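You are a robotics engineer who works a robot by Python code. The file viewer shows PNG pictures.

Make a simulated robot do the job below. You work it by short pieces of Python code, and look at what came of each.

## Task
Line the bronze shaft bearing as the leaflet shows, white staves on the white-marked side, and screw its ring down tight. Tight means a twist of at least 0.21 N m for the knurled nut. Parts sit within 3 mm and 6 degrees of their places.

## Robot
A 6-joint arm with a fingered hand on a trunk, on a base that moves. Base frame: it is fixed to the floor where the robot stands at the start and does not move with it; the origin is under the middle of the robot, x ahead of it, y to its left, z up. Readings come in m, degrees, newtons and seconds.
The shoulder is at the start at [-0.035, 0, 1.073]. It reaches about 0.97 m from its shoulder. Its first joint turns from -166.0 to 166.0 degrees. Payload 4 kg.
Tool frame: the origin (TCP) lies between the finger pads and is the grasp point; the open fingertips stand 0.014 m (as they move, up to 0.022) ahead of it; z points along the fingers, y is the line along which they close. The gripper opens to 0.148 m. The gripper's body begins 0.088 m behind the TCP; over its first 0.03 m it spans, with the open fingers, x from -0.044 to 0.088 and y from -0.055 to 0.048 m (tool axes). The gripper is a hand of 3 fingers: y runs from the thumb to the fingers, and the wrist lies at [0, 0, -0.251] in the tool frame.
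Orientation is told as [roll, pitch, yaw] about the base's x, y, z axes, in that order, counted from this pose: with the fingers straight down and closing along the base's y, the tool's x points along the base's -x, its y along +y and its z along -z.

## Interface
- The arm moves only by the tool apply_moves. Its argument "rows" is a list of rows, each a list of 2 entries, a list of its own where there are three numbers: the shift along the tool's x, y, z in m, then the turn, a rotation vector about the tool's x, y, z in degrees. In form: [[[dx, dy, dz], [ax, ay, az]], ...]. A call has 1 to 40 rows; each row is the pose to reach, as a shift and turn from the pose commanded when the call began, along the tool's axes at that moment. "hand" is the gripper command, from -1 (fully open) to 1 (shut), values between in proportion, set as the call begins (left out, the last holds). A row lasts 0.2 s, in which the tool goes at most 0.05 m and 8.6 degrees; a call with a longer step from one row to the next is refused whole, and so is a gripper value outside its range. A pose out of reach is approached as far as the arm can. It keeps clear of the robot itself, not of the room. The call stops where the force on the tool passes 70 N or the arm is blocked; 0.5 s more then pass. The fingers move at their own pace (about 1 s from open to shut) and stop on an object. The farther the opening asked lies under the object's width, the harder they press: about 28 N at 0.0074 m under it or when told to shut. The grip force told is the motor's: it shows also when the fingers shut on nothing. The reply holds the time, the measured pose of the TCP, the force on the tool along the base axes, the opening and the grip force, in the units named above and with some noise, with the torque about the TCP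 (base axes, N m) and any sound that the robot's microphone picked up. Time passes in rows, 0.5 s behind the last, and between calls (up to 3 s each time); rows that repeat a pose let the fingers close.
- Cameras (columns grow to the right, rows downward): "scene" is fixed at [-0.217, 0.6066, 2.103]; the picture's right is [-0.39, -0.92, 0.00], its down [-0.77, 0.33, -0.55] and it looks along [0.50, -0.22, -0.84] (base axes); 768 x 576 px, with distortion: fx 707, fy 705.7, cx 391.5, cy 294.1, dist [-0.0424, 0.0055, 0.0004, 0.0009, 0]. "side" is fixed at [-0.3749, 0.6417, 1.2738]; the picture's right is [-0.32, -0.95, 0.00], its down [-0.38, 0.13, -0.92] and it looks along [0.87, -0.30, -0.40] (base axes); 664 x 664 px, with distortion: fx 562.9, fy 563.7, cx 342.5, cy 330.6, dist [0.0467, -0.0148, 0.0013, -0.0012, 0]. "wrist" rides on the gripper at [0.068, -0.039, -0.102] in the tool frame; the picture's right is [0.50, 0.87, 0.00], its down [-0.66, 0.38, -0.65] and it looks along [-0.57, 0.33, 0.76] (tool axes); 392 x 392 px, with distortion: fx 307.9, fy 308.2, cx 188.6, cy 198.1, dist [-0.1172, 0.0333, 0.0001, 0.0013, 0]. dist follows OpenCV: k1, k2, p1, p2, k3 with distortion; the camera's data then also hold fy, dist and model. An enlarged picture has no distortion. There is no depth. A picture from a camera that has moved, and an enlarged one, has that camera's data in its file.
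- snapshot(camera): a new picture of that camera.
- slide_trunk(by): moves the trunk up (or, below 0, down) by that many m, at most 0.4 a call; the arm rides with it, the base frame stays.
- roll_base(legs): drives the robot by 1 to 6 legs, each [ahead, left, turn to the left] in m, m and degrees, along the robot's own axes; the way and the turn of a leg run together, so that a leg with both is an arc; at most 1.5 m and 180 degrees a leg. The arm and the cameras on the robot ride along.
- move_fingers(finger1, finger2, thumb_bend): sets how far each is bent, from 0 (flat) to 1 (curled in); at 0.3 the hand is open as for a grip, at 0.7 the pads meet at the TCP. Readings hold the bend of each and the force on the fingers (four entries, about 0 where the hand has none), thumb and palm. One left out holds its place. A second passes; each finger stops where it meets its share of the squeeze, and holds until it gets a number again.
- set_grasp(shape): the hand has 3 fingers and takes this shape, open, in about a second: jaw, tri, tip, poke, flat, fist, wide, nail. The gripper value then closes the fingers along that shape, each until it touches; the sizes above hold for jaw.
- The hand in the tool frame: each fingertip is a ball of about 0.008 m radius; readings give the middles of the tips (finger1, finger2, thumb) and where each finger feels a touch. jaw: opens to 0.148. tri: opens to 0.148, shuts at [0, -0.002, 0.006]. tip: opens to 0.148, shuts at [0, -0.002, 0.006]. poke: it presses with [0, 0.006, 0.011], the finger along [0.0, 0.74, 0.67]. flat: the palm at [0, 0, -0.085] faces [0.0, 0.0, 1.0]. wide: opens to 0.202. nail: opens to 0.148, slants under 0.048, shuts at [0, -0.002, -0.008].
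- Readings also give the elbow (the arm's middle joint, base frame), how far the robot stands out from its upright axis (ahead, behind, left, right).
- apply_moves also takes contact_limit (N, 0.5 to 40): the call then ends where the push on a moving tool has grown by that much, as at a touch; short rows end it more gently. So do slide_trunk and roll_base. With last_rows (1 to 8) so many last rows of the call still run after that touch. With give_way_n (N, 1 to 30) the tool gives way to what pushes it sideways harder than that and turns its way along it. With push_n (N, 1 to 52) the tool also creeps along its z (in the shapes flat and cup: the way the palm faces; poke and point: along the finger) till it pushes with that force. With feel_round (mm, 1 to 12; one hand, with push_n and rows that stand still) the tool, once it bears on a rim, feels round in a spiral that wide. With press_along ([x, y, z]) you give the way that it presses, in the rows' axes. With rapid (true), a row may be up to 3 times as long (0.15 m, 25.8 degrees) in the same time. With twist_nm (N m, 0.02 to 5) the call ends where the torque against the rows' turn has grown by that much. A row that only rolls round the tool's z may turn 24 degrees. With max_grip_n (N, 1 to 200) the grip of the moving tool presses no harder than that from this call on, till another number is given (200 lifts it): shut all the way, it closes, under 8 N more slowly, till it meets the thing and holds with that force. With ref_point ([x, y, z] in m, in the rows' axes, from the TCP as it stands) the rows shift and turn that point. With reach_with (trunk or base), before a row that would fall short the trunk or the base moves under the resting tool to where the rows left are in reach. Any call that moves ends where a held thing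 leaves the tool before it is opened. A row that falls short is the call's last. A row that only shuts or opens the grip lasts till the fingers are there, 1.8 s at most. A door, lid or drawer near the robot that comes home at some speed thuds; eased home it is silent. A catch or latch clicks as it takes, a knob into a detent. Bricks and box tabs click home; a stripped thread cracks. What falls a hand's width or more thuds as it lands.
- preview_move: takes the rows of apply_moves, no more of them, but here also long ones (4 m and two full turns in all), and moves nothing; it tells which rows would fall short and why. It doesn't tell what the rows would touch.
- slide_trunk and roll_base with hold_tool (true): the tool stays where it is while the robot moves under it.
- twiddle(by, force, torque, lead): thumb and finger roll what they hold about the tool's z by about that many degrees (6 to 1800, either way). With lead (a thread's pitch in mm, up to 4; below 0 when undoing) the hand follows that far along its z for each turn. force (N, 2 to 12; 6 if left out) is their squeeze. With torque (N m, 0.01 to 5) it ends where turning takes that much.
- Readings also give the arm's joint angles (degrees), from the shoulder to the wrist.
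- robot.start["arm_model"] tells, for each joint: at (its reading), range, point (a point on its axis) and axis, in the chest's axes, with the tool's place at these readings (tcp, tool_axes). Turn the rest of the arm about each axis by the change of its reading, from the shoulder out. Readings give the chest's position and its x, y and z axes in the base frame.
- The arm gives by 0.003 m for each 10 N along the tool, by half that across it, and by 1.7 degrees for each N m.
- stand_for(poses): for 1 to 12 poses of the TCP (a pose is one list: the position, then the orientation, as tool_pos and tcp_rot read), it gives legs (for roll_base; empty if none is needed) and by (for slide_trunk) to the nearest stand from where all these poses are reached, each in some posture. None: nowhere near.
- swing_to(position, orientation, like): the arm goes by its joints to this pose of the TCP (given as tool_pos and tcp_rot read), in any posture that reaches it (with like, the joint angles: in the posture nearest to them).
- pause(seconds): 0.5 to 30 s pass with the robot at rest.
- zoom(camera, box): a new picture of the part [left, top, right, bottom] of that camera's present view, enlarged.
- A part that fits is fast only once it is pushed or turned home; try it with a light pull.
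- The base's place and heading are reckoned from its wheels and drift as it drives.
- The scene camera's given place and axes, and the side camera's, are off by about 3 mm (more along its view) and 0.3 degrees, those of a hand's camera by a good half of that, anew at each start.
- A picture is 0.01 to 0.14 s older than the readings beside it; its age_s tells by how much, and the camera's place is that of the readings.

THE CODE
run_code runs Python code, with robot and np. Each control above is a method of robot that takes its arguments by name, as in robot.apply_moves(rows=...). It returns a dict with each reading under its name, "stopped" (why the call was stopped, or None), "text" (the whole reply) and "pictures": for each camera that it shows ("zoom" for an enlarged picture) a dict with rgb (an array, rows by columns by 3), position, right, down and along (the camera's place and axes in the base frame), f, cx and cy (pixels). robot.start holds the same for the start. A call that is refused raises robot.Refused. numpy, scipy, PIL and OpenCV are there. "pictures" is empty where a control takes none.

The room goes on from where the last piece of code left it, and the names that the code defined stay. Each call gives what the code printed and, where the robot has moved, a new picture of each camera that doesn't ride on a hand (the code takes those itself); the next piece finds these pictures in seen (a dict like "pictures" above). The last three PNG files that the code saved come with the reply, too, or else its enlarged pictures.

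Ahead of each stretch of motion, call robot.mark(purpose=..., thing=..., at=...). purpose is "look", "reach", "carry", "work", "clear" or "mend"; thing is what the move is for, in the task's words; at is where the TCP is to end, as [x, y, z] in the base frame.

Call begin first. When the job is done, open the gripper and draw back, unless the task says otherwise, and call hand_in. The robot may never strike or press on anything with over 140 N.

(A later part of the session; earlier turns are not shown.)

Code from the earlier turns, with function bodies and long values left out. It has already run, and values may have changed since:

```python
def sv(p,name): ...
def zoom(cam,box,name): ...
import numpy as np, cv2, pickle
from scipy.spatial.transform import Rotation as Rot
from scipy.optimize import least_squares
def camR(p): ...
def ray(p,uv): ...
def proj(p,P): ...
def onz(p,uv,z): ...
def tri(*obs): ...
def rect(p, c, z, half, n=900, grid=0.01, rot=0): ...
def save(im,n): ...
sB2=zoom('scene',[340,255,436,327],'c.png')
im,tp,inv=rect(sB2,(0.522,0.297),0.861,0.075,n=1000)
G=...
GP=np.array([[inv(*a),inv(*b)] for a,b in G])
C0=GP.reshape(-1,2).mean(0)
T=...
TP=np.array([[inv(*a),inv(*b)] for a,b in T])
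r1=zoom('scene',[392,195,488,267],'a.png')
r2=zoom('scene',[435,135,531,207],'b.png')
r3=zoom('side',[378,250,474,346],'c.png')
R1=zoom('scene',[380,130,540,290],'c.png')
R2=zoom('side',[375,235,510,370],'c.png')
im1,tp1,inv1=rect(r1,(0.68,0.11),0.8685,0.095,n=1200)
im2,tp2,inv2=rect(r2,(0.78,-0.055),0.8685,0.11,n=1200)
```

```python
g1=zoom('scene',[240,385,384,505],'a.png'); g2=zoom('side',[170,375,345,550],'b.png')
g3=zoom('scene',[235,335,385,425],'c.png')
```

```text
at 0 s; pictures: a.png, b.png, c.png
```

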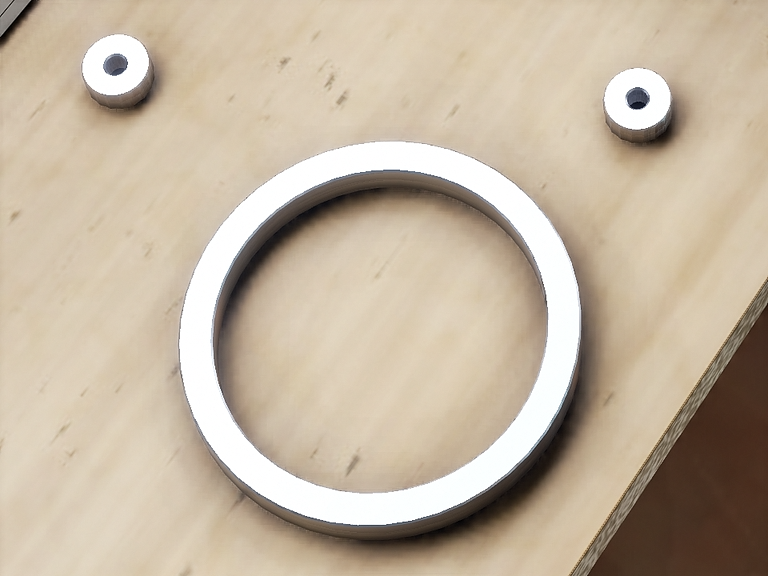

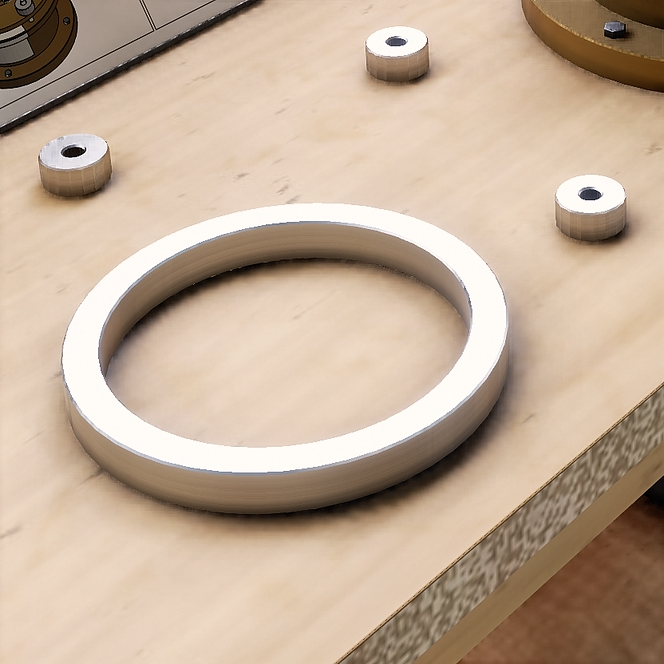

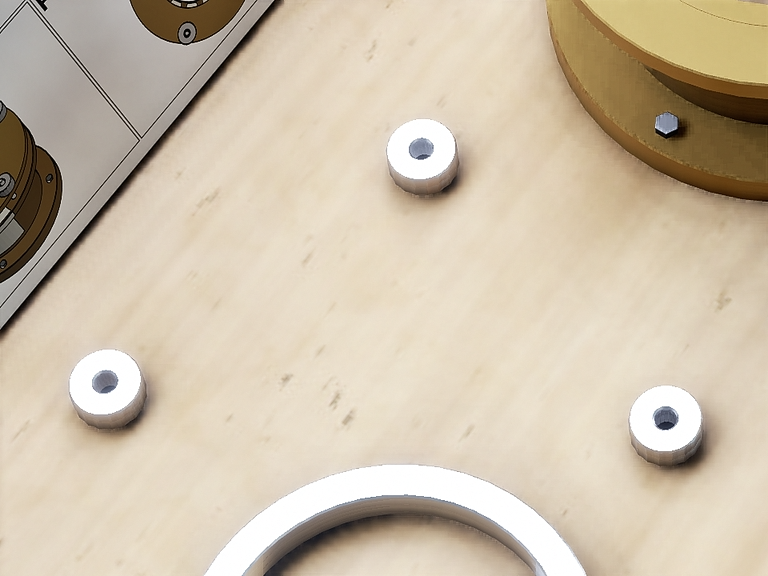

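```python
h1=zoom('side',[520,30,664,200],'a.png'); h2=zoom('scene',[540,50,700,210],'b.png')
w=robot.snapshot(camera='wrist')['pictures']['wrist']; sv(w,'c.png'); print({k:v for k,v in w.items() if k!='rgb'})
```

```text
{'position': array([ 0.3451, -0.1315,  1.2433]), 'right': array([-0.5002,  0.8659,  0.0001]), 'down': array([0.6555, 0.3786, 0.6534]), 'along': array([ 0.5657,  0.3269, -0.757 ]), 'f': 307.9, 'cx': 188.6, 'cy': 198.1, 'fy': 308.2, 'dist': array([-0.1172,  0.0333,  0.0001,  0.0013,  0.    ]), 'model': 'radial', 'age_s': 0.039}
at 0 s; pictures: a.png, b.png, c.png
```

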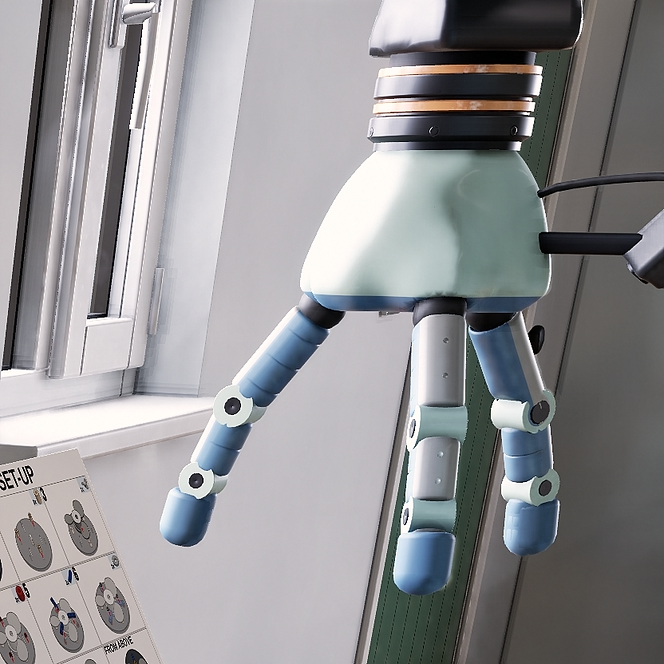

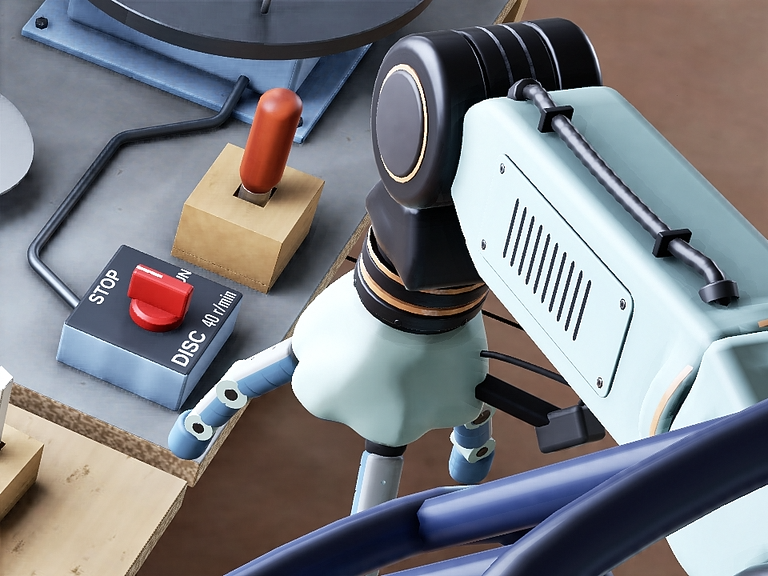

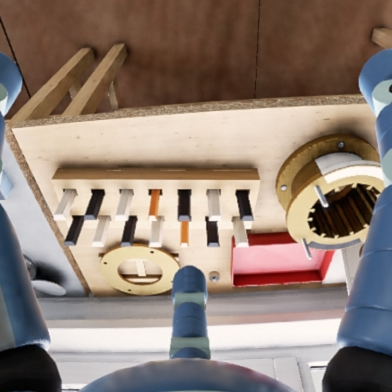

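```python
for k,a,b in [('nut1',(422,149),(396,41)),('nut2',(105,382),(73,151)),('nut3',(666,418),(590,194))]:
    print(k,*tri((g3,a),(g2,b)))
def fitcirc(obs,x0):
    # obs: list of (pic,[uv...]); unknown cx,cy,z,r
    def res(x):
        out=[]
        for p,uvs in obs:
            for uv in uvs:
                P=onz(p,uv,x[2]); out.append(np.hypot(P[0]-x[0],P[1]-x[1])-x[3])
        return out
    r=least_squares(res,x0); return r.x,np.abs(r.fun).max()
print('spacer outer',fitcirc([(g1,[(179,345),(395,141),(581,318),(365,525)]),(g2,[(62,355),(315,203),(508,310),(255,473)])],[0.33,0.52,0.78,0.08]))
print('spacer inner',fitcirc([(g1,[(212,345),(392,169),(548,318),(368,493)]),(g2,[(99,355),(310,222),(472,310),(262,448)])],[0.33,0.52,0.78,0.07]))
k1=zoom('scene',[315,110,455,215],'c.png'); k2=zoom('side',[320,235,430,345],'c.png')
H=[]
for k,a,b in [('h1',(342,123),(239,219)),('h2',(598,177),(504,250)),('h4',(261,312),(143,303))]:
    X,e=tri((k1,a),(k2,b)); print(k,X,e); H.append(X)
print('h3',onz(k1,(527,370),np.mean([h[2] for h in H])))
print('bronze outer',fitcirc([(k1,[(214,243),(432,90),(652,250),(440,408)]),(k2,[(98,273),(320,206),(330,355)])],[0.9,0.16,0.78,0.1]))
print('bronze inner',fitcirc([(k1,[(310,243),(432,156),(555,245),(435,335)]),(k2,[(199,277),(325,235),(458,277),(330,320)])],[0.9,0.16,0.78,0.05]))
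print('nut4',onz(k1,(121,468),0.777))
S=robot.start['pictures']['scene']; D=robot.start['pictures']['side']
for k,a,b in [('table near left',(313,563),(216,588)),('table near right',(567,181),(548,303))]:
    print(k,*tri((S,a),(D,b)))
for k,a in [('far right',(386,103)),('far left',(97,411)),('leaflet bl',(178,455)),('leaflet br',(302,305))]: print(k,onz(S,a,0.762))
print('leaflet top r',tri((S,(230,205)),(D,(205,220))))
print('sill corner',tri((S,(444,22)),(D,(421,213))))
print('tray',tri((S,(329,202)),(D,(305,295))),tri((S,(320,298)),(D,(287,345))))
```

```text
nut1 [0.5043 0.4697 0.7758] 0.00032385113088743544
nut2 [0.4547 0.6225 0.7758] 0.0002505398315570514
nut3 [0.3519 0.4214 0.7751] 0.0001700000165169841
spacer outer (array([0.2975, 0.5572, 0.7795, 0.0822]), np.float64(0.00030323477474840377))
spacer inner (array([0.2979, 0.5572, 0.7789, 0.069 ]), np.float64(0.00023042137254837558))
h1 [1.0587 0.1007 0.783 ] 9.544711918536784e-05
h2 [0.9774 0.0018 0.7826] 0.00025983793258755786
h4 [0.9593 0.1827 0.7832] 2.4487422917643686e-05
h3 [0.8779 0.0837 0.7829]
bronze outer (array([0.9677, 0.0922, 0.7831, 0.103 ]), np.float64(0.00038753781407603605))
bronze inner (array([0.9679, 0.0921, 0.783 , 0.0581]), np.float64(0.0009544668389967134))
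nut4 [0.901  0.2747 0.777 ]
table near left [0.1053 0.6245 0.7624] 0.00010320916991777247
table near right [ 0.731  -0.2878  0.7575] 0.0013830111493236504
far right [1.1752 0.0265 0.762 ]
far left [0.5626 0.9332 0.762 ]
leaflet bl [0.4042 0.8011 0.762 ]
leaflet br [0.6404 0.4577 0.762 ]
leaflet top r (array([0.7515, 0.5411, 1.0259]), np.float64(0.00021891916823451327))
sill corner (array([ 1.2938, -0.2004,  0.88  ]), np.float64(0.000448870104943969))
tray (array([0.8673, 0.3094, 0.8029]), np.float64(0.0037773575381989262)) (array([0.6203, 0.4187, 0.7959]), np.float64(0.00024897332788427853))
at 0 s; pictures: c.png
```

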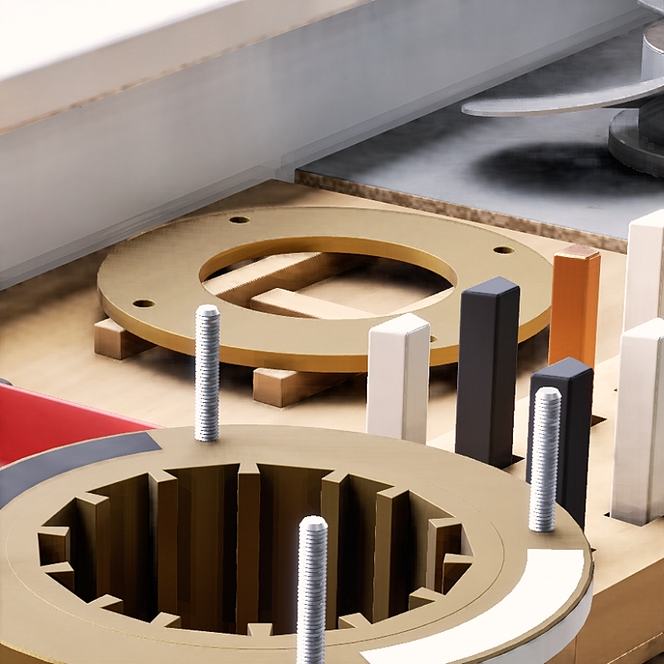

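```python
poses={'stave far':[0.838,-0.10,0.86,0,0,120],'stave far up':[0.838,-0.10,0.93,0,0,120],'bearing up':[0.57,0.33,0.99,0,0,120],'bearing':[0.47,0.26,0.88,0,0,-30],
'spacer':[0.2977,0.5572,0.775,0,0,0],'bronze':[0.968,0.092,0.783,0,0,0],'nut4':[0.901,0.275,0.775,0,0,0],'nut2':[0.455,0.6225,0.775,0,0,0]}
def sf(keys):
    r=robot.stand_for(poses=[poses[k] for k in keys]); print(keys,r['text'] if r else r)
sf(list(poses)); sf(['stave far','stave far up','bearing up','bearing']); sf(['bronze','bearing up','bearing']); sf(['spacer','bearing']); sf(['stave far','stave far up','bearing up','bearing','bronze','nut4']);sf(['stave far','stave far up','bearing up','bearing','spacer'])
b1=zoom('scene',[480,380,768,576],'a.png'); b2=zoom('side',[330,330,664,664],'b.png')
```

```text
['stave far', 'stave far up', 'bearing up', 'bearing', 'spacer', 'bronze', 'nut4', 'nut2'] legs: [[0.375, 0.075, 0.0], [0.0, 0.0, 30.0]]
by: -0.1
['stave far', 'stave far up', 'bearing up', 'bearing'] legs: [[0.3, -0.075, 0.0]]
by: 0.0
['bronze', 'bearing up', 'bearing'] legs: [[0.45, 0.0, 0.0], [0.0, 0.0, 15.0]]
by: -0.1
['spacer', 'bearing'] legs: [[0.075, 0.075, 0.0]]
by: 0.0
['stave far', 'stave far up', 'bearing up', 'bearing', 'bronze', 'nut4'] legs: [[0.45, 0.0, 0.0], [0.0, 0.0, 15.0]]
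by: -0.1
['stave far', 'stave far up', 'bearing up', 'bearing', 'spacer'] legs: [[0.3, 0.0, 0.0]]
by: 0.0
at 0 s; pictures: scene, side, a.png, b.png
```

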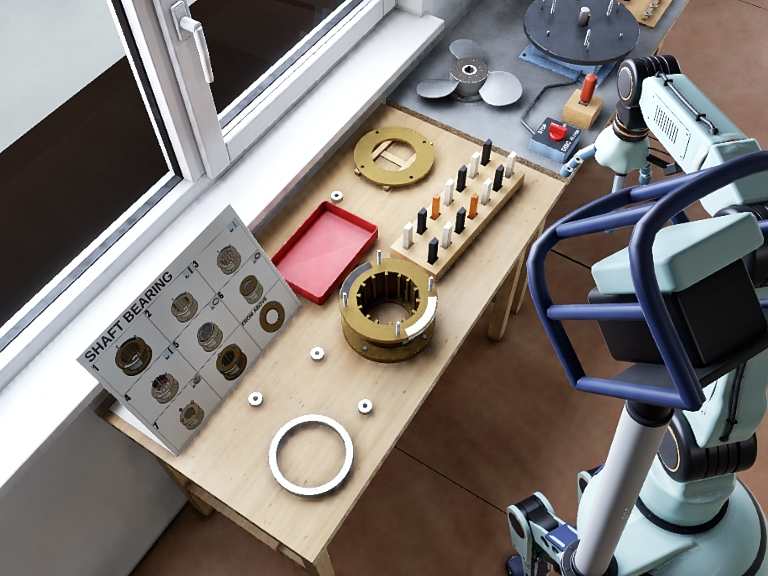

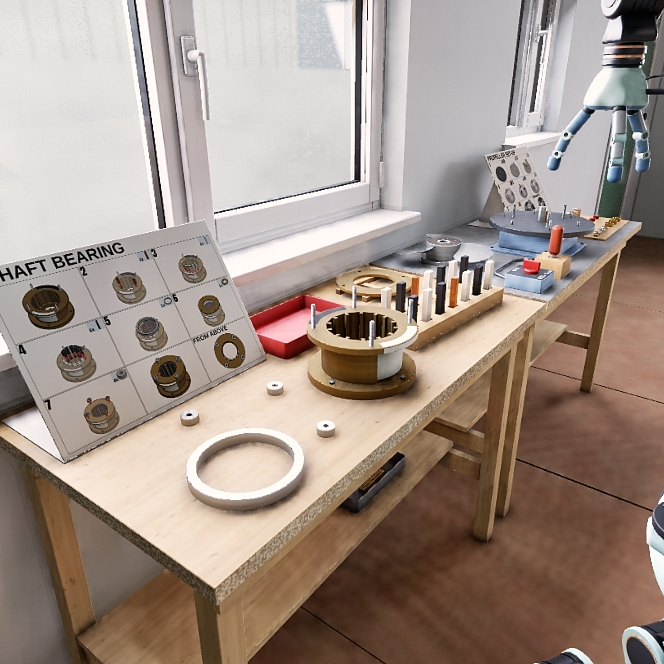

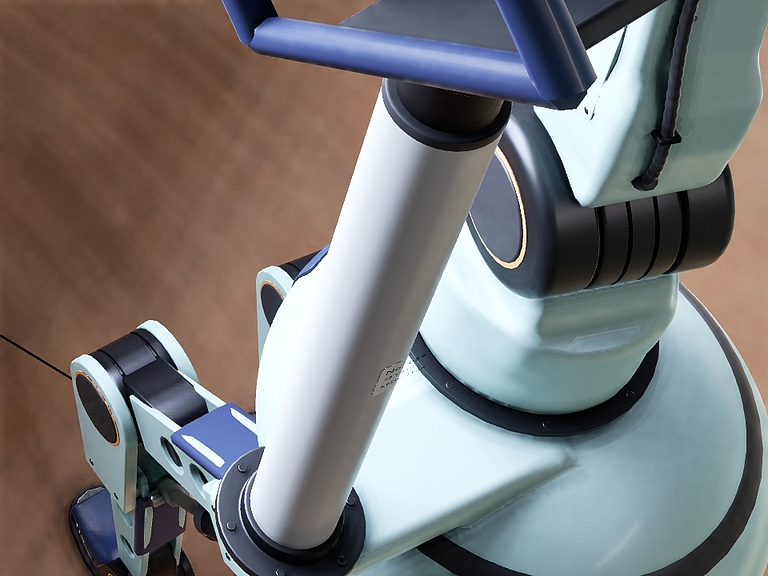

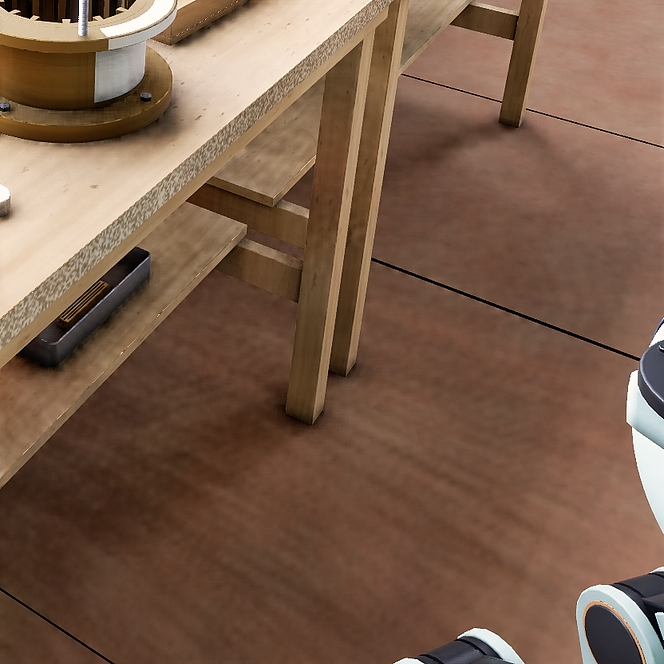

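```python
R0=np.array([[-1,0,0],[0,1,0],[0,0,-1.]])
def Rtool(rpy): return Rot.from_euler('xyz',rpy,degrees=True).as_matrix()@R0
def Ryaw(y): return Rtool([0,0,y])
def rel(p0,Rr0,p,Rr): 
    return [list(map(float,Rr0.T@(np.array(p)-p0))),list(map(float,np.degrees(Rot.from_matrix(Rr0.T@Rr).as_rotvec())))]
p0=np.array(robot.start['tool_pos']);Rs=Rtool(robot.start['tcp_rot'])
for z in (0.775,0.87,0.99):
  for d in (0.60,0.63,0.66,0.68,0.70):
    r=robot.preview_move(rows=[rel(p0,Rs,[d-0.035,0,z],Rs)])
    print(z,d,r['text'][:230].replace('\n',' | '))
```

```text
0.775 0.6 every row is in reach | fingertips at the last pose, as now bent (base frame): [[0.494, 0.041, 0.77], [0.636, 0.041, 0.77], [0.565, -0.082, 0.77]]
0.775 0.63 every row is in reach | fingertips at the last pose, as now bent (base frame): [[0.524, 0.041, 0.77], [0.666, 0.041, 0.77], [0.595, -0.082, 0.77]]
0.775 0.66 every row is in reach | fingertips at the last pose, as now bent (base frame): [[0.554, 0.041, 0.77], [0.696, 0.041, 0.77], [0.625, -0.082, 0.77]]
0.775 0.68 every row is in reach | fingertips at the last pose, as now bent (base frame): [[0.574, 0.041, 0.77], [0.716, 0.041, 0.77], [0.645, -0.082, 0.77]]
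0.775 0.7 every row is in reach | fingertips at the last pose, as now bent (base frame): [[0.594, 0.041, 0.77], [0.736, 0.041, 0.77], [0.665, -0.082, 0.77]]
0.87 0.6 every row is in reach | fingertips at the last pose, as now bent (base frame): [[0.494, 0.041, 0.865], [0.636, 0.041, 0.865], [0.565, -0.082, 0.865]]
0.87 0.63 every row is in reach | fingertips at the last pose, as now bent (base frame): [[0.524, 0.041, 0.865], [0.666, 0.041, 0.865], [0.595, -0.082, 0.865]]
0.87 0.66 every row is in reach | fingertips at the last pose, as now bent (base frame): [[0.554, 0.041, 0.865], [0.696, 0.041, 0.865], [0.625, -0.082, 0.865]]
0.87 0.68 every row is in reach | fingertips at the last pose, as now bent (base frame): [[0.574, 0.041, 0.865], [0.716, 0.041, 0.865], [0.645, -0.082, 0.865]]
0.87 0.7 every row is in reach | fingertips at the last pose, as now bent (base frame): [[0.594, 0.041, 0.865], [0.736, 0.041, 0.865], [0.665, -0.082, 0.865]]
0.99 0.6 every row is in reach | fingertips at the last pose, as now bent (base frame): [[0.494, 0.041, 0.985], [0.636, 0.041, 0.985], [0.565, -0.082, 0.985]]
0.99 0.63 every row is in reach | fingertips at the last pose, as now bent (base frame): [[0.524, 0.041, 0.985], [0.666, 0.041, 0.985], [0.595, -0.082, 0.985]]
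0.99 0.66 every row is in reach | fingertips at the last pose, as now bent (base frame): [[0.554, 0.041, 0.985], [0.696, 0.041, 0.985], [0.625, -0.082, 0.985]]
0.99 0.68 every row is in reach | fingertips at the last pose, as now bent (base frame): [[0.574, 0.041, 0.985], [0.716, 0.041, 0.985], [0.645, -0.082, 0.985]]
0.99 0.7 every row is in reach | fingertips at the last pose, as now bent (base frame): [[0.594, 0.041, 0.985], [0.736, 0.041, 0.985], [0.665, -0.082, 0.985]]
at 0 s; pictures: scene, side
```

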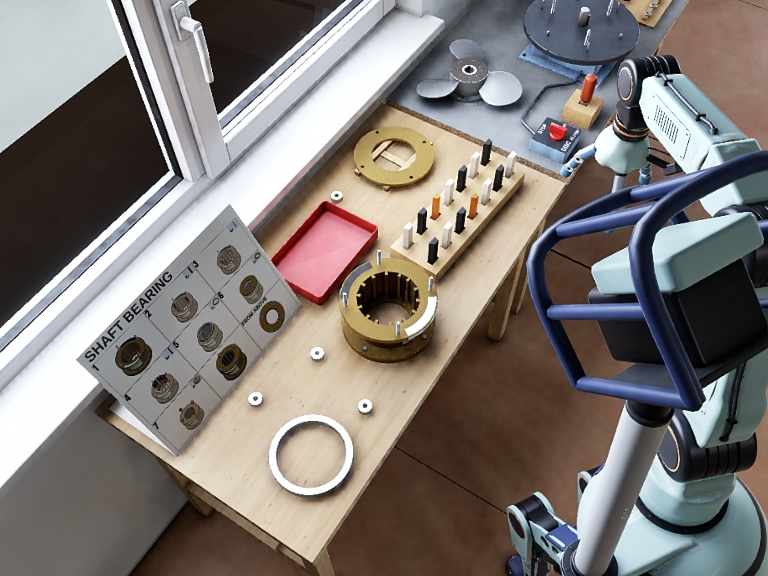

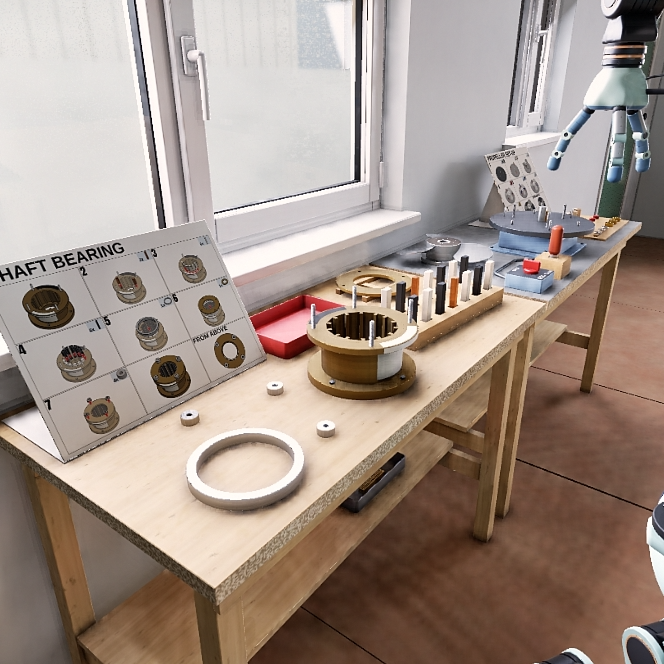

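```python
cp=np.array(robot.start['chest position']);cA=np.array(robot.start['chest axes'])
def band(uvs):
    def res(x):
        out=[]
        for uv in uvs:
            o,d=ray(b1,uv); oc=cA@(o-cp); dc=cA@d; P=oc+dc*(x[0]-oc[2])/dc[2]; out.append(np.hypot(P[0]-0.03,P[1])-x[1])
        return out
    r=least_squares(res,[-0.25,0.15]); return r.x,r.fun
print(band([(690,295),(740,370),(755,450),(720,535),(660,570),(450,560),(425,548)]))
print(band([(420,350),(480,410),(560,428),(630,400),(658,350)]))
print('knee',tri((b1,(97,397)),(b2,(410,690))), onz(b1,(97,397),0.45), onz(b1,(270,300),0.45))
print('right knee',tri((b1,(272,300)),(b2,(610,645))))
print('toe',onz(b1,(85,490),0.03))
print('leg foot',onz(b2,(312,424),0), onz(b2,(345,376),0))
for z in (0.25,0.3,0.35):print('shelf',z,onz(b2,(245,230),z)[:2]@[0.825,0.566],onz(b2,(245,230),z)[:2]@[-0.566,0.825],onz(b2,(0,480),z)[:2]@[0.825,0.566])
print(tri((b1,(300,490)),(b2,(690,370))))
def test_stand(bx,by,h,plist):
    Rz=Rot.from_euler('z',h,degrees=True).as_matrix()
    for k,(x,y,z,yaw) in plist.items():
        q=Rz.T@np.array([x-bx,y-by,z])
        mid=[0.45*np.cos(np.arctan2(q[1],q[0])/2),0.45*np.sin(np.arctan2(q[1],q[0])/2),1.05]
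        r=robot.preview_move(rows=[rel(p0,Rs,mid,Rs),rel(p0,Rs,q,Ryaw(yaw))])
        print(k,q,'d %.3f'%np.hypot(q[0]+0.035,q[1]),r['text'].split('\n')[0][:250])
pl={'stave far':(0.838,-0.10,0.86,0),'stave near':(0.615,0.148,0.86,0),'stave near up':(0.615,0.148,1.0,0),'stave r':(0.78,-0.135,0.95,0),'bearing':(0.47,0.26,0.88,0),'bearing up':(0.47,0.26,1.0,0),'bearing l':(0.49,0.35,1.0,0),
'spacer':(0.2977,0.5572,0.775,0),'spacer up':(0.2977,0.5572,0.95,0),'bronze':(0.968,0.092,0.783,0),'bronze up':(0.968,0.092,0.93,0),'nut4':(0.901,0.275,0.775,0),'nut2':(0.455,0.6225,0.775,0),'nut3':(0.352,0.421,0.95,0)}
test_stand(0.355,-0.025,38,pl)
```

```text
(array([-0.2379,  0.153 ]), array([-0.008 ,  0.0009,  0.006 ,  0.0065,  0.0012, -0.0034, -0.0032]))
(array([-0.169 ,  0.0787]), array([-0.0001,  0.0015, -0.0008, -0.0017,  0.0011]))
knee (array([0.0912, 0.1572, 0.418 ]), np.float64(0.004109849628782113)) [0.0829 0.1625 0.45  ] [ 0.0975 -0.0241  0.45  ]
right knee (array([ 0.1122, -0.0674,  0.3498]), np.float64(0.004934825408353458))
toe [0.077  0.1094 0.03  ]
leg foot [ 0.7258 -0.1936  0.    ] [ 0.7987 -0.2996  0.    ]
shelf 0.25 0.65247251670237 -0.6302869139413586 0.6554008448707995
shelf 0.3 0.6232401072130964 -0.5632873625670005 0.6260254226755075
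shelf 0.35 0.5940076977238224 -0.4962878111926423 0.5966500004802155
(array([-0.0908,  0.2042,  0.9043]), np.float64(0.012088401050387939))
stave far [ 0.3344 -0.3565  0.86  ] d 0.513 every row is in reach
stave near [ 0.3114 -0.0237  0.86  ] d 0.347 every row is in reach
stave near up [ 0.3114 -0.0237  1.    ] d 0.347 every row is in reach
stave r [ 0.2672 -0.3483  0.95  ] d 0.461 every row is in reach
bearing [0.2661 0.1538 0.88  ] d 0.338 every row is in reach
bearing up [0.2661 0.1538 1.    ] d 0.338 every row is in reach
bearing l [0.3373 0.2124 1.    ] d 0.429 every row is in reach
spacer [0.3133 0.4941 0.775 ] d 0.604 every row is in reach
spacer up [0.3133 0.4941 0.95  ] d 0.604 every row is in reach
bronze [ 0.5551 -0.2852  0.783 ] d 0.655 every row is in reach
bronze up [ 0.5551 -0.2852  0.93  ] d 0.655 every row is in reach
nut4 [ 0.615  -0.0997  0.775 ] d 0.658 every row is in reach
nut2 [0.4774 0.4487 0.775 ] d 0.681 every row is in reach
nut3 [0.2722 0.3533 0.95  ] d 0.468 every row is in reach
at 0 s; pictures: scene, side
```

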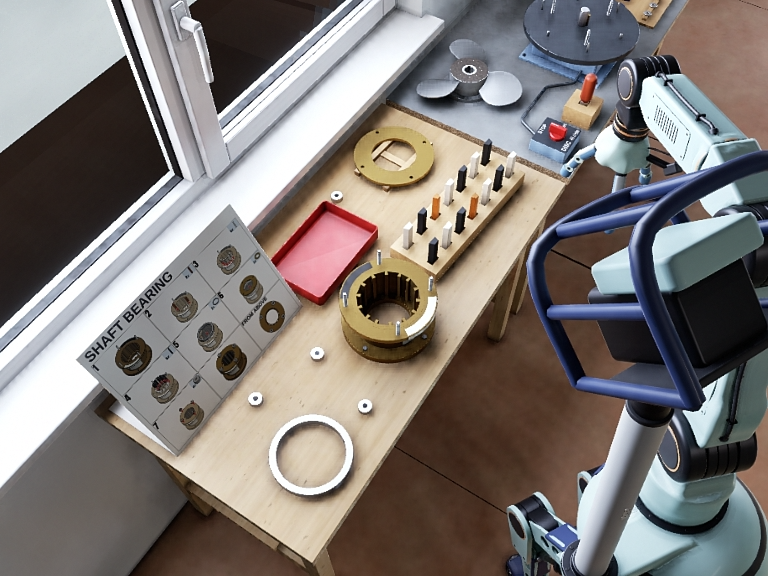

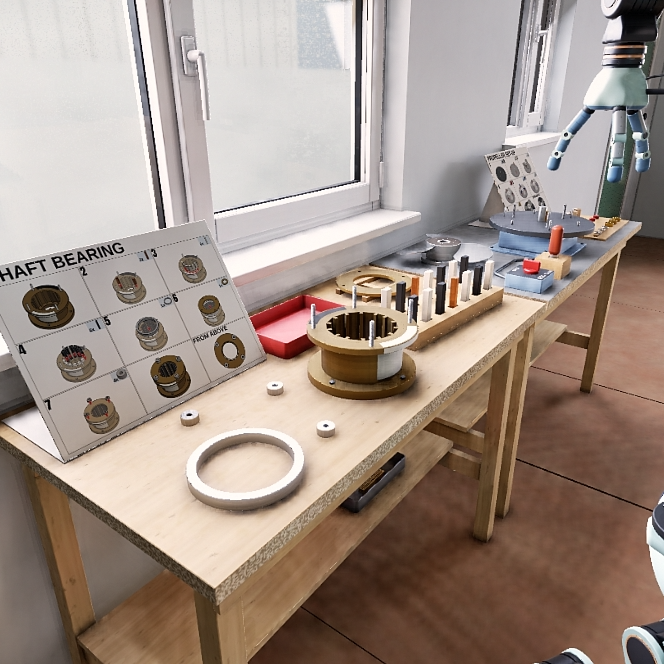

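```python
meas={('f',0):(inv1,[(57,637),(186,557),(122,688),(199,644)]),('f',1):(inv1,[(354,461),(487,387),(424,517),(499,469)]),
('n',0):(inv1,[(275,1013),(405,940),(344,1067),(418,1021)]),('n',1):(inv1,[(573,843),(705,767),(640,899),(718,853)]),('n',2):(inv1,[(874,671),(1005,597),(944,727),(1018,680)]),
('f',4):(inv2,[(267,581),(380,517),(324,629),(390,588)]),('f',5):(inv2,[(526,433),(638,368),(583,481),(649,440)]),('f',6):(inv2,[(786,285),(897,221),(843,333),(909,292)]),
('n',4):(inv2,[(456,911),(568,845),(514,958),(579,917)]),('n',5):(inv2,[(715,762),(828,698),(772,810),(838,769)]),('n',6):(inv2,[(974,614),(1086,549),(1031,661),(1098,620)])}
A=[];B=[]
for (row,i),(iv,c) in meas.items():
    P=np.array([iv(*q) for q in c]); bk=P[:2].mean(0); fr=P[2:].mean(0)
    A.append([1,i,row=='f']);B.append(bk)
    d=P[0]-P[1]
    print(row,i,bk,'wb %.4f wf %.4f t %.4f ang %.1f'%(np.linalg.norm(d),np.linalg.norm(P[2]-P[3]),np.linalg.norm(bk-fr),np.degrees(np.arctan2(d[1],d[0]))-90))
A=np.array(A,float);B=np.array(B);GR=np.linalg.lstsq(A,B,rcond=None)[0];print(GR,np.abs(A@GR-B).max(),np.degrees(np.arctan2(GR[1,1],GR[1,0]))+90)
RACKANG=np.degrees(np.arctan2(GR[1,1],GR[1,0]))+90
def rack_back(row,i): return np.array([1,i,row=='f'])@GR
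P=np.array([inv2(*q) for q in [(217,1045),(291,1005),(267,1097),(309,1073)]]);print('orange',P[:2].mean(0),rack_back('n',3),np.linalg.norm(P[0]-P[1]),np.linalg.norm(P[2]-P[3]),np.linalg.norm(P[:2].mean(0)-P[2:].mean(0)))
# floor of the bearing from a rib's foot
o,d=ray(sB2,proj(sB2,np.r_[inv(649,551),0.861])); tipP=inv(793,235); t=((tipP-o[:2])@d[:2])/(d[:2]@d[:2]); print('floor',o+t*d)
o,d=ray(sB2,proj(sB2,np.r_[inv(721,661),0.861])); tipP=inv(866,349); t=((tipP-o[:2])@d[:2])/(d[:2]@d[:2]); print('floor',o+t*d)

LOG=[]
last=robot.start
def note(r,show=True):
    global last
    last=r; LOG.append({k:v for k,v in r.items() if k not in('pictures',)})
    if show:
        print('t %.1f'%r['time_s'],'stop:',r['stopped'],'pos',r['tool_pos'],'rot',r['tcp_rot'],'F',r['wrist_force'],'T',r['ft_torque'],'open',r['opening'],'grip',r['grasp_force'])
        keys=set(r.keys()); 
        for ln in r['text'].split('\n'):
            if ln.split(':')[0] not in ('time_s','tool_pos','tcp_rot','wrist_force','ft_torque','opening','grasp_force','shape','bend','finger forces','fingertips','joint angles','elbow','trunk travel left (down, up)','robot x, y, heading','stands out','chest position','chest axes'): print('   >',ln)
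    return r
def cur(): return np.array(last['tool_pos'],float),Rtool(last['tcp_rot'])
def dirv(a): return np.array([np.cos(np.radians(a)),np.sin(np.radians(a))])
def hand_for(op): return float(np.clip(1-2*op/0.148,-1,1))
```

```text
f 0 [0.6804 0.1857] wb 0.0240 wf 0.0140 t 0.0125 ang 31.8
f 1 [0.7078 0.1383] wb 0.0241 wf 0.0141 t 0.0127 ang 29.1
n 0 [0.6203 0.1511] wb 0.0236 wf 0.0138 t 0.0125 ang 29.3
n 1 [0.6475 0.1037] wb 0.0241 wf 0.0143 t 0.0129 ang 29.9
n 2 [0.6745 0.0562] wb 0.0238 wf 0.0139 t 0.0128 ang 29.5
f 4 [ 0.7893 -0.0044] wb 0.0238 wf 0.0142 t 0.0125 ang 29.5
f 5 [ 0.8165 -0.0518] wb 0.0237 wf 0.0142 t 0.0126 ang 30.1
f 6 [ 0.8435 -0.0994] wb 0.0235 wf 0.0142 t 0.0126 ang 30.0
n 4 [ 0.7289 -0.039 ] wb 0.0238 wf 0.0141 t 0.0126 ang 30.5
n 5 [ 0.7561 -0.0865] wb 0.0238 wf 0.0142 t 0.0125 ang 29.5
n 6 [ 0.7833 -0.1339] wb 0.0237 wf 0.0144 t 0.0125 ang 30.1
[[ 0.6202  0.1512]
 [ 0.0272 -0.0475]
 [ 0.0603  0.0346]] 0.00013640510948931261 29.761791600354904
orange [0.702  0.0083] [0.7018 0.0086] 0.015421809952862917 0.00886848352312839 0.012643355743015469
floor [0.5617 0.253  0.7804]
floor [0.5443 0.2415 0.7802]
at 0 s; pictures: none, as the robot has not moved
```

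```python
th=np.radians(38);V=np.array([[np.sin(th),-(1-np.cos(th))],[1-np.cos(th),np.sin(th)]])/th
leg=np.linalg.solve(V,[0.355,-0.012]);print(leg)
robot.mark(purpose='reach',thing='orange stave',at=[0.737,0.171,1.141])
r=note(robot.roll_base(legs=[[float(leg[0]),float(leg[1]),38.0]]))
print(r['text'])
```

```text
[ 0.3379 -0.1293]
t 2.7 stop: None pos [0.738, 0.1691, 1.1413] rot [0.0, 0.0, 38.1] F [-1.2, -0.5, 0.6] T [-0.03, 0.01, 0.03] open 0.1477 grip 0.1
time_s: 2.7
tool_pos: [0.738, 0.1691, 1.1413]
tcp_rot: [0.0, 0.0, 38.1]
wrist_force: [-1.2, -0.5, 0.6]
ft_torque: [-0.03, 0.01, 0.03]
opening: 0.1477
grasp_force: 0.1
shape: jaw
bend: [0.3, 0.3, 0.3]
finger forces: [0.0, 0.0, 0.0, 0.1, 0.0, 0.1]
fingertips: [[0.0712, 0.0409, 0.006], [-0.0709, 0.0413, 0.0058], [0.0002, -0.0817, 0.006]]
joint angles: [13.3, 2.0, 0.0, 91.3, 2.3, 77.2, -103.6]
elbow: [0.4248, 0.0243, 1.4319]
trunk travel left (down, up): [-0.225, 0.092]
robot x, y, heading: [0.3578, -0.0167, 38.0]
stands out: [0.496, 0.302, 0.335, 0.26]
chest position: [0.3051, -0.0536, 1.0781]
chest axes: [[0.7761, 0.6076, -0.1689], [-0.6164, 0.7874, 0.0002], [0.1331, 0.104, 0.9856]]
at 3 s; pictures: scene, side
```

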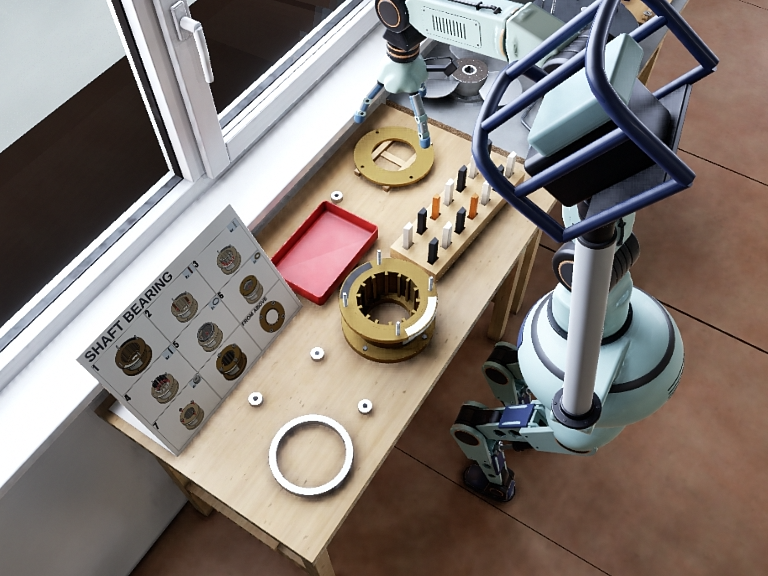

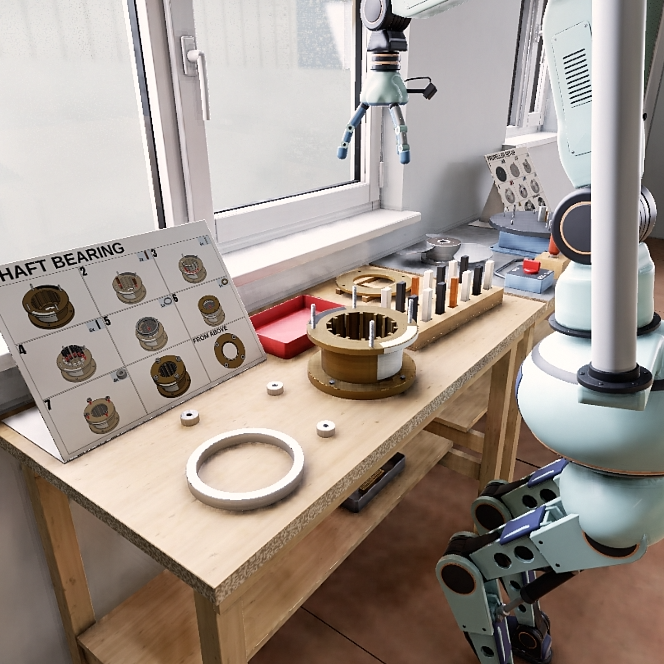

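```python
def tips(r=None):
    r=r or last
    return np.array(r['tool_pos'])+np.array(r['fingertips'])@Rtool(r['tcp_rot']).T
def zat(cam,P,w=96,name=None):
    F=robot.start['pictures'][cam]; u,v=proj(F,np.array(P,float)); Hh,W=F['rgb'].shape[:2]
    h=w*Hh/W; l=np.clip(u-w/2,0,W-w); t=np.clip(v-h/2,0,Hh-h)
    p=robot.zoom(camera=cam,box=[int(round(l)),int(round(t)),int(round(l+w)),int(round(t+h))])['pictures']['zoom']
    if name: sv(p,name)
    return p
def circ(im,p,P,r,col=(255,0,0)):
    uv=proj(p,P); d=(np.array(P)-p['position'])@np.array(p['along'])
    cv2.circle(im,(int(uv[0]*16),int(uv[1]*16)),int(r*p['f']/d*16),col,1,cv2.LINE_AA,4)
T=tips();print(T)
for cam,n in (('scene','a.png'),('side','b.png')):
    p=zat(cam,T.mean(0)+[0,0,0.02],110); im=p['rgb'].copy()
    for t in T: circ(im,p,t,0.008)
    save(im,n); globals()['t_'+cam]=p; print(proj(p,T))
w=robot.snapshot(camera='wrist')['pictures']['wrist']; sv(w,'c.png')
```

```text
[[0.6567 0.1574 1.1353]
 [0.7683 0.2453 1.1355]
 [0.7883 0.1047 1.1353]]
[[538.4121 518.9364]
 [ 94.426  347.4705]
 [513.3481 172.3709]]
[[464.7172 419.4474]
 [ 91.7021 390.2037]
 [443.8965 369.4647]]
at 3 s; pictures: a.png, b.png, c.png
```

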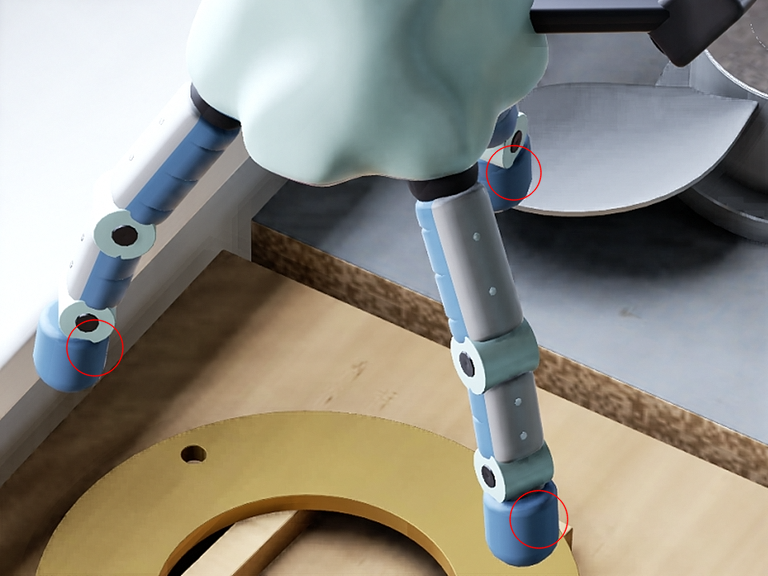

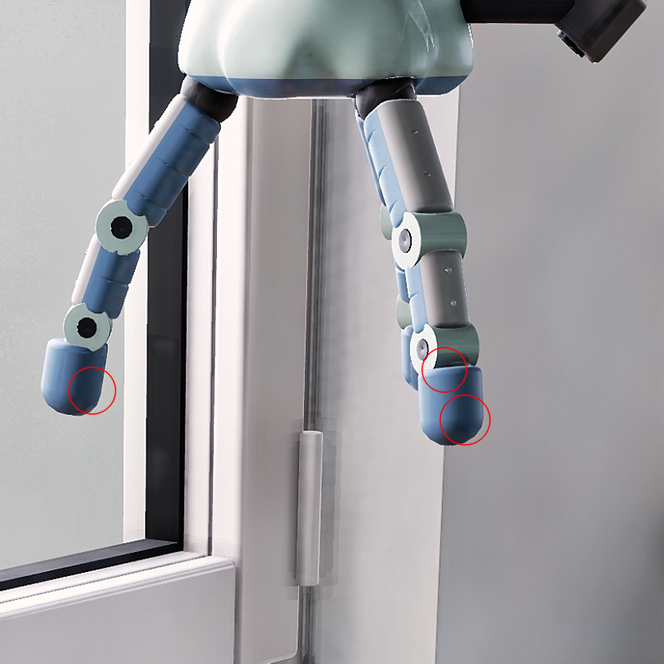

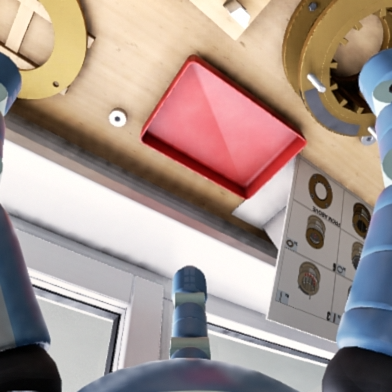

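```python
a,e=tri((t_scene,(69,357)),(t_side,(70,386)));print('f2',a,e,a-T[1])
b,e=tri((t_scene,(521,530)),(t_side,(450,415)));print('f1',b,e,b-T[0])
print('hub2',tri((t_scene,(88,323)),(t_side,(88,328))),'hub1',tri((t_scene,(488,475)),(t_side,(424,350))))
print('mid2',tri((t_scene,(125,235)),(t_side,(121,227))),'mid1',tri((t_scene,(466,364)),(t_side,(405,241))))
wz=robot.zoom(camera='wrist',box=[0,0,196,196])['pictures']['zoom']; sv(wz,'a.png')
wz2=robot.zoom(camera='wrist',box=[196,0,392,196])['pictures']['zoom']; sv(wz2,'b.png')
print(proj(wz,np.array([[0.901,0.2747,0.776],[0.9593,0.1827,0.783]])))
print(proj(wz2,np.array([[0.6128,0.2797,0.906],[0.5403,0.3855,0.906],[0.6237,0.2966,0.861]])))
```

```text
f2 [0.7655 0.2542 1.1375] 3.1808377764656976e-05 [-0.0028  0.0088  0.002 ]
f1 [0.6528 0.1645 1.1374] 6.871120798080654e-05 [-0.0039  0.0071  0.0021]
hub2 (array([0.7561, 0.2512, 1.1571]), np.float64(0.00022448622630174452)) hub1 (array([0.6576, 0.1727, 1.157 ]), np.float64(0.0004325565205183937))
mid2 (array([0.7513, 0.2411, 1.1891]), np.float64(4.702826647548954e-05)) mid1 (array([0.6684, 0.1756, 1.189 ]), np.float64(0.00026838415888348616))
[[254.9561 256.6331]
 [134.9274 189.447 ]]
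[[244.5751 202.2807]
 [367.8222 302.9786]
 [208.2663 204.5104]]
at 3 s; pictures: a.png, b.png
```

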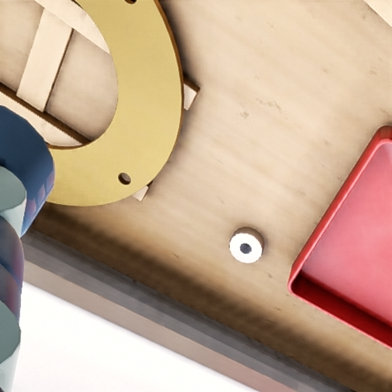

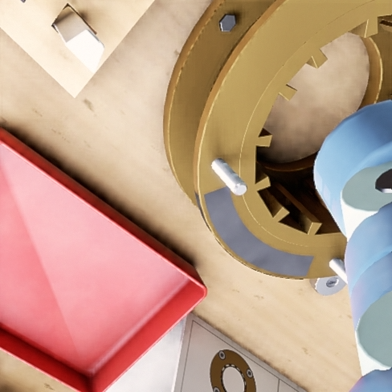

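```python
for nm,p,uv,P in [('nut4',wz,(246,248),[0.901,0.2747,0.776]),('hole',wz,(125,178),[0.9593,0.1827,0.783]),('studA',wz2,(240,190),[0.6128,0.2797,0.906]),('black',wz2,(204,193),[0.6237,0.2966,0.861])]:
    Q=onz(p,uv,P[2]); print(nm,np.array(P)-Q)
n4=zat('scene',[0.901,0.2747,0.776],96,'a.png')
print(onz(k1,(121,468),0.7757))
# finger centre from the two seen pads and hubs
pc,Rc=cur()
for nm,P in [('f2',a),('f1',b),('hub2',[0.7561,0.2512,1.1571]),('hub1',[0.6576,0.1727,1.157]),('mid2',[0.7513,0.2411,1.1891]),('mid1',[0.6684,0.1756,1.189])]:
    print(nm,Rc.T@(np.array(P)-pc))
```

```text
nut4 [-0.0032  0.0103  0.    ]
hole [-0.0016  0.0107  0.    ]
studA [-0.0018  0.0089  0.    ]
black [-0.0016  0.0093  0.    ]
[0.9021 0.2744 0.7757]
f2 [-0.0741  0.05    0.0038]
f1 [0.0699 0.0489 0.0039]
hub2 [-0.0649  0.0534 -0.0158]
hub1 [ 0.061   0.0524 -0.0157]
mid2 [-0.0549  0.0485 -0.0478]
mid1 [ 0.0508  0.0481 -0.0477]
at 3 s; pictures: a.png
```

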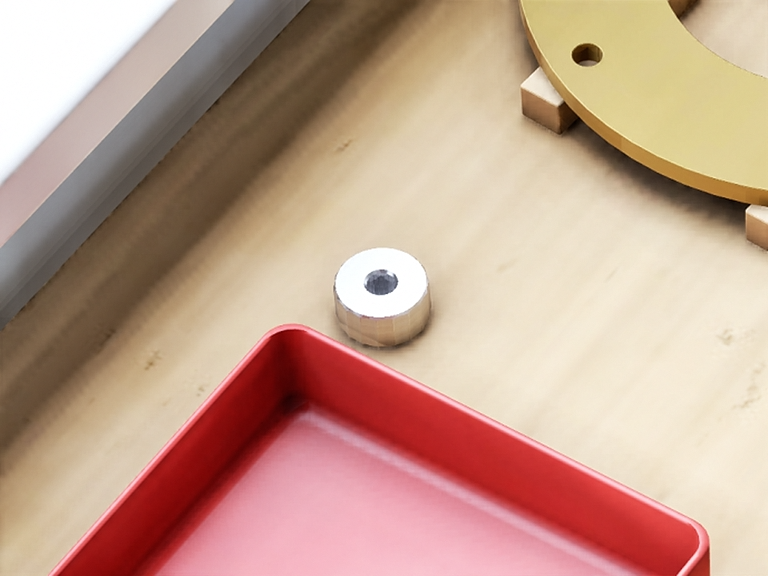

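```python
import re,ast
OFF=np.array([-0.003,0.0085,0.0005]);DYAW=0.3;PIV=np.array([0.738,0.169,0.])
def Rz(a): return Rot.from_euler('z',a,degrees=True).as_matrix()
def w2r(P): return Rz(-DYAW)@(np.array(P,float)-OFF-PIV)+PIV
def r2w(P): return Rz(DYAW)@(np.array(P,float)-PIV)+PIV+OFF
r=robot.preview_move(rows=[[[0,0,0],[0,0,0]]]);print({k:v for k,v in r.items() if k!='pictures'})
r=robot.preview_move(rows=[[[1.5,0,0],[0,0,0]]]);print(r['text'])
```

```text
{'stopped': None, 'text': 'every row is in reach\nfingertips at the last pose, as now bent (base frame): [[0.656, 0.157, 1.136], [0.768, 0.245, 1.136], [0.788, 0.104, 1.136]]', 'every row is in reach': '', 'fingertips at the last pose, as now bent (base frame)': [[0.656, 0.157, 1.136], [0.768, 0.245, 1.136], [0.788, 0.104, 1.136]]}
would fall short: row 1 (row 1: the arm would meet the robot's body; short by 1.172 m and 0.0 degrees; no clear posture reaches the last pose from here; with reach_with the robot looks for a place from which the rows are in reach)
fingertips at the last pose, as now bent (base frame): [[-0.525, -0.768, 1.136], [-0.413, -0.68, 1.136], [-0.393, -0.821, 1.136]]
at 3 s; pictures: scene, side
```

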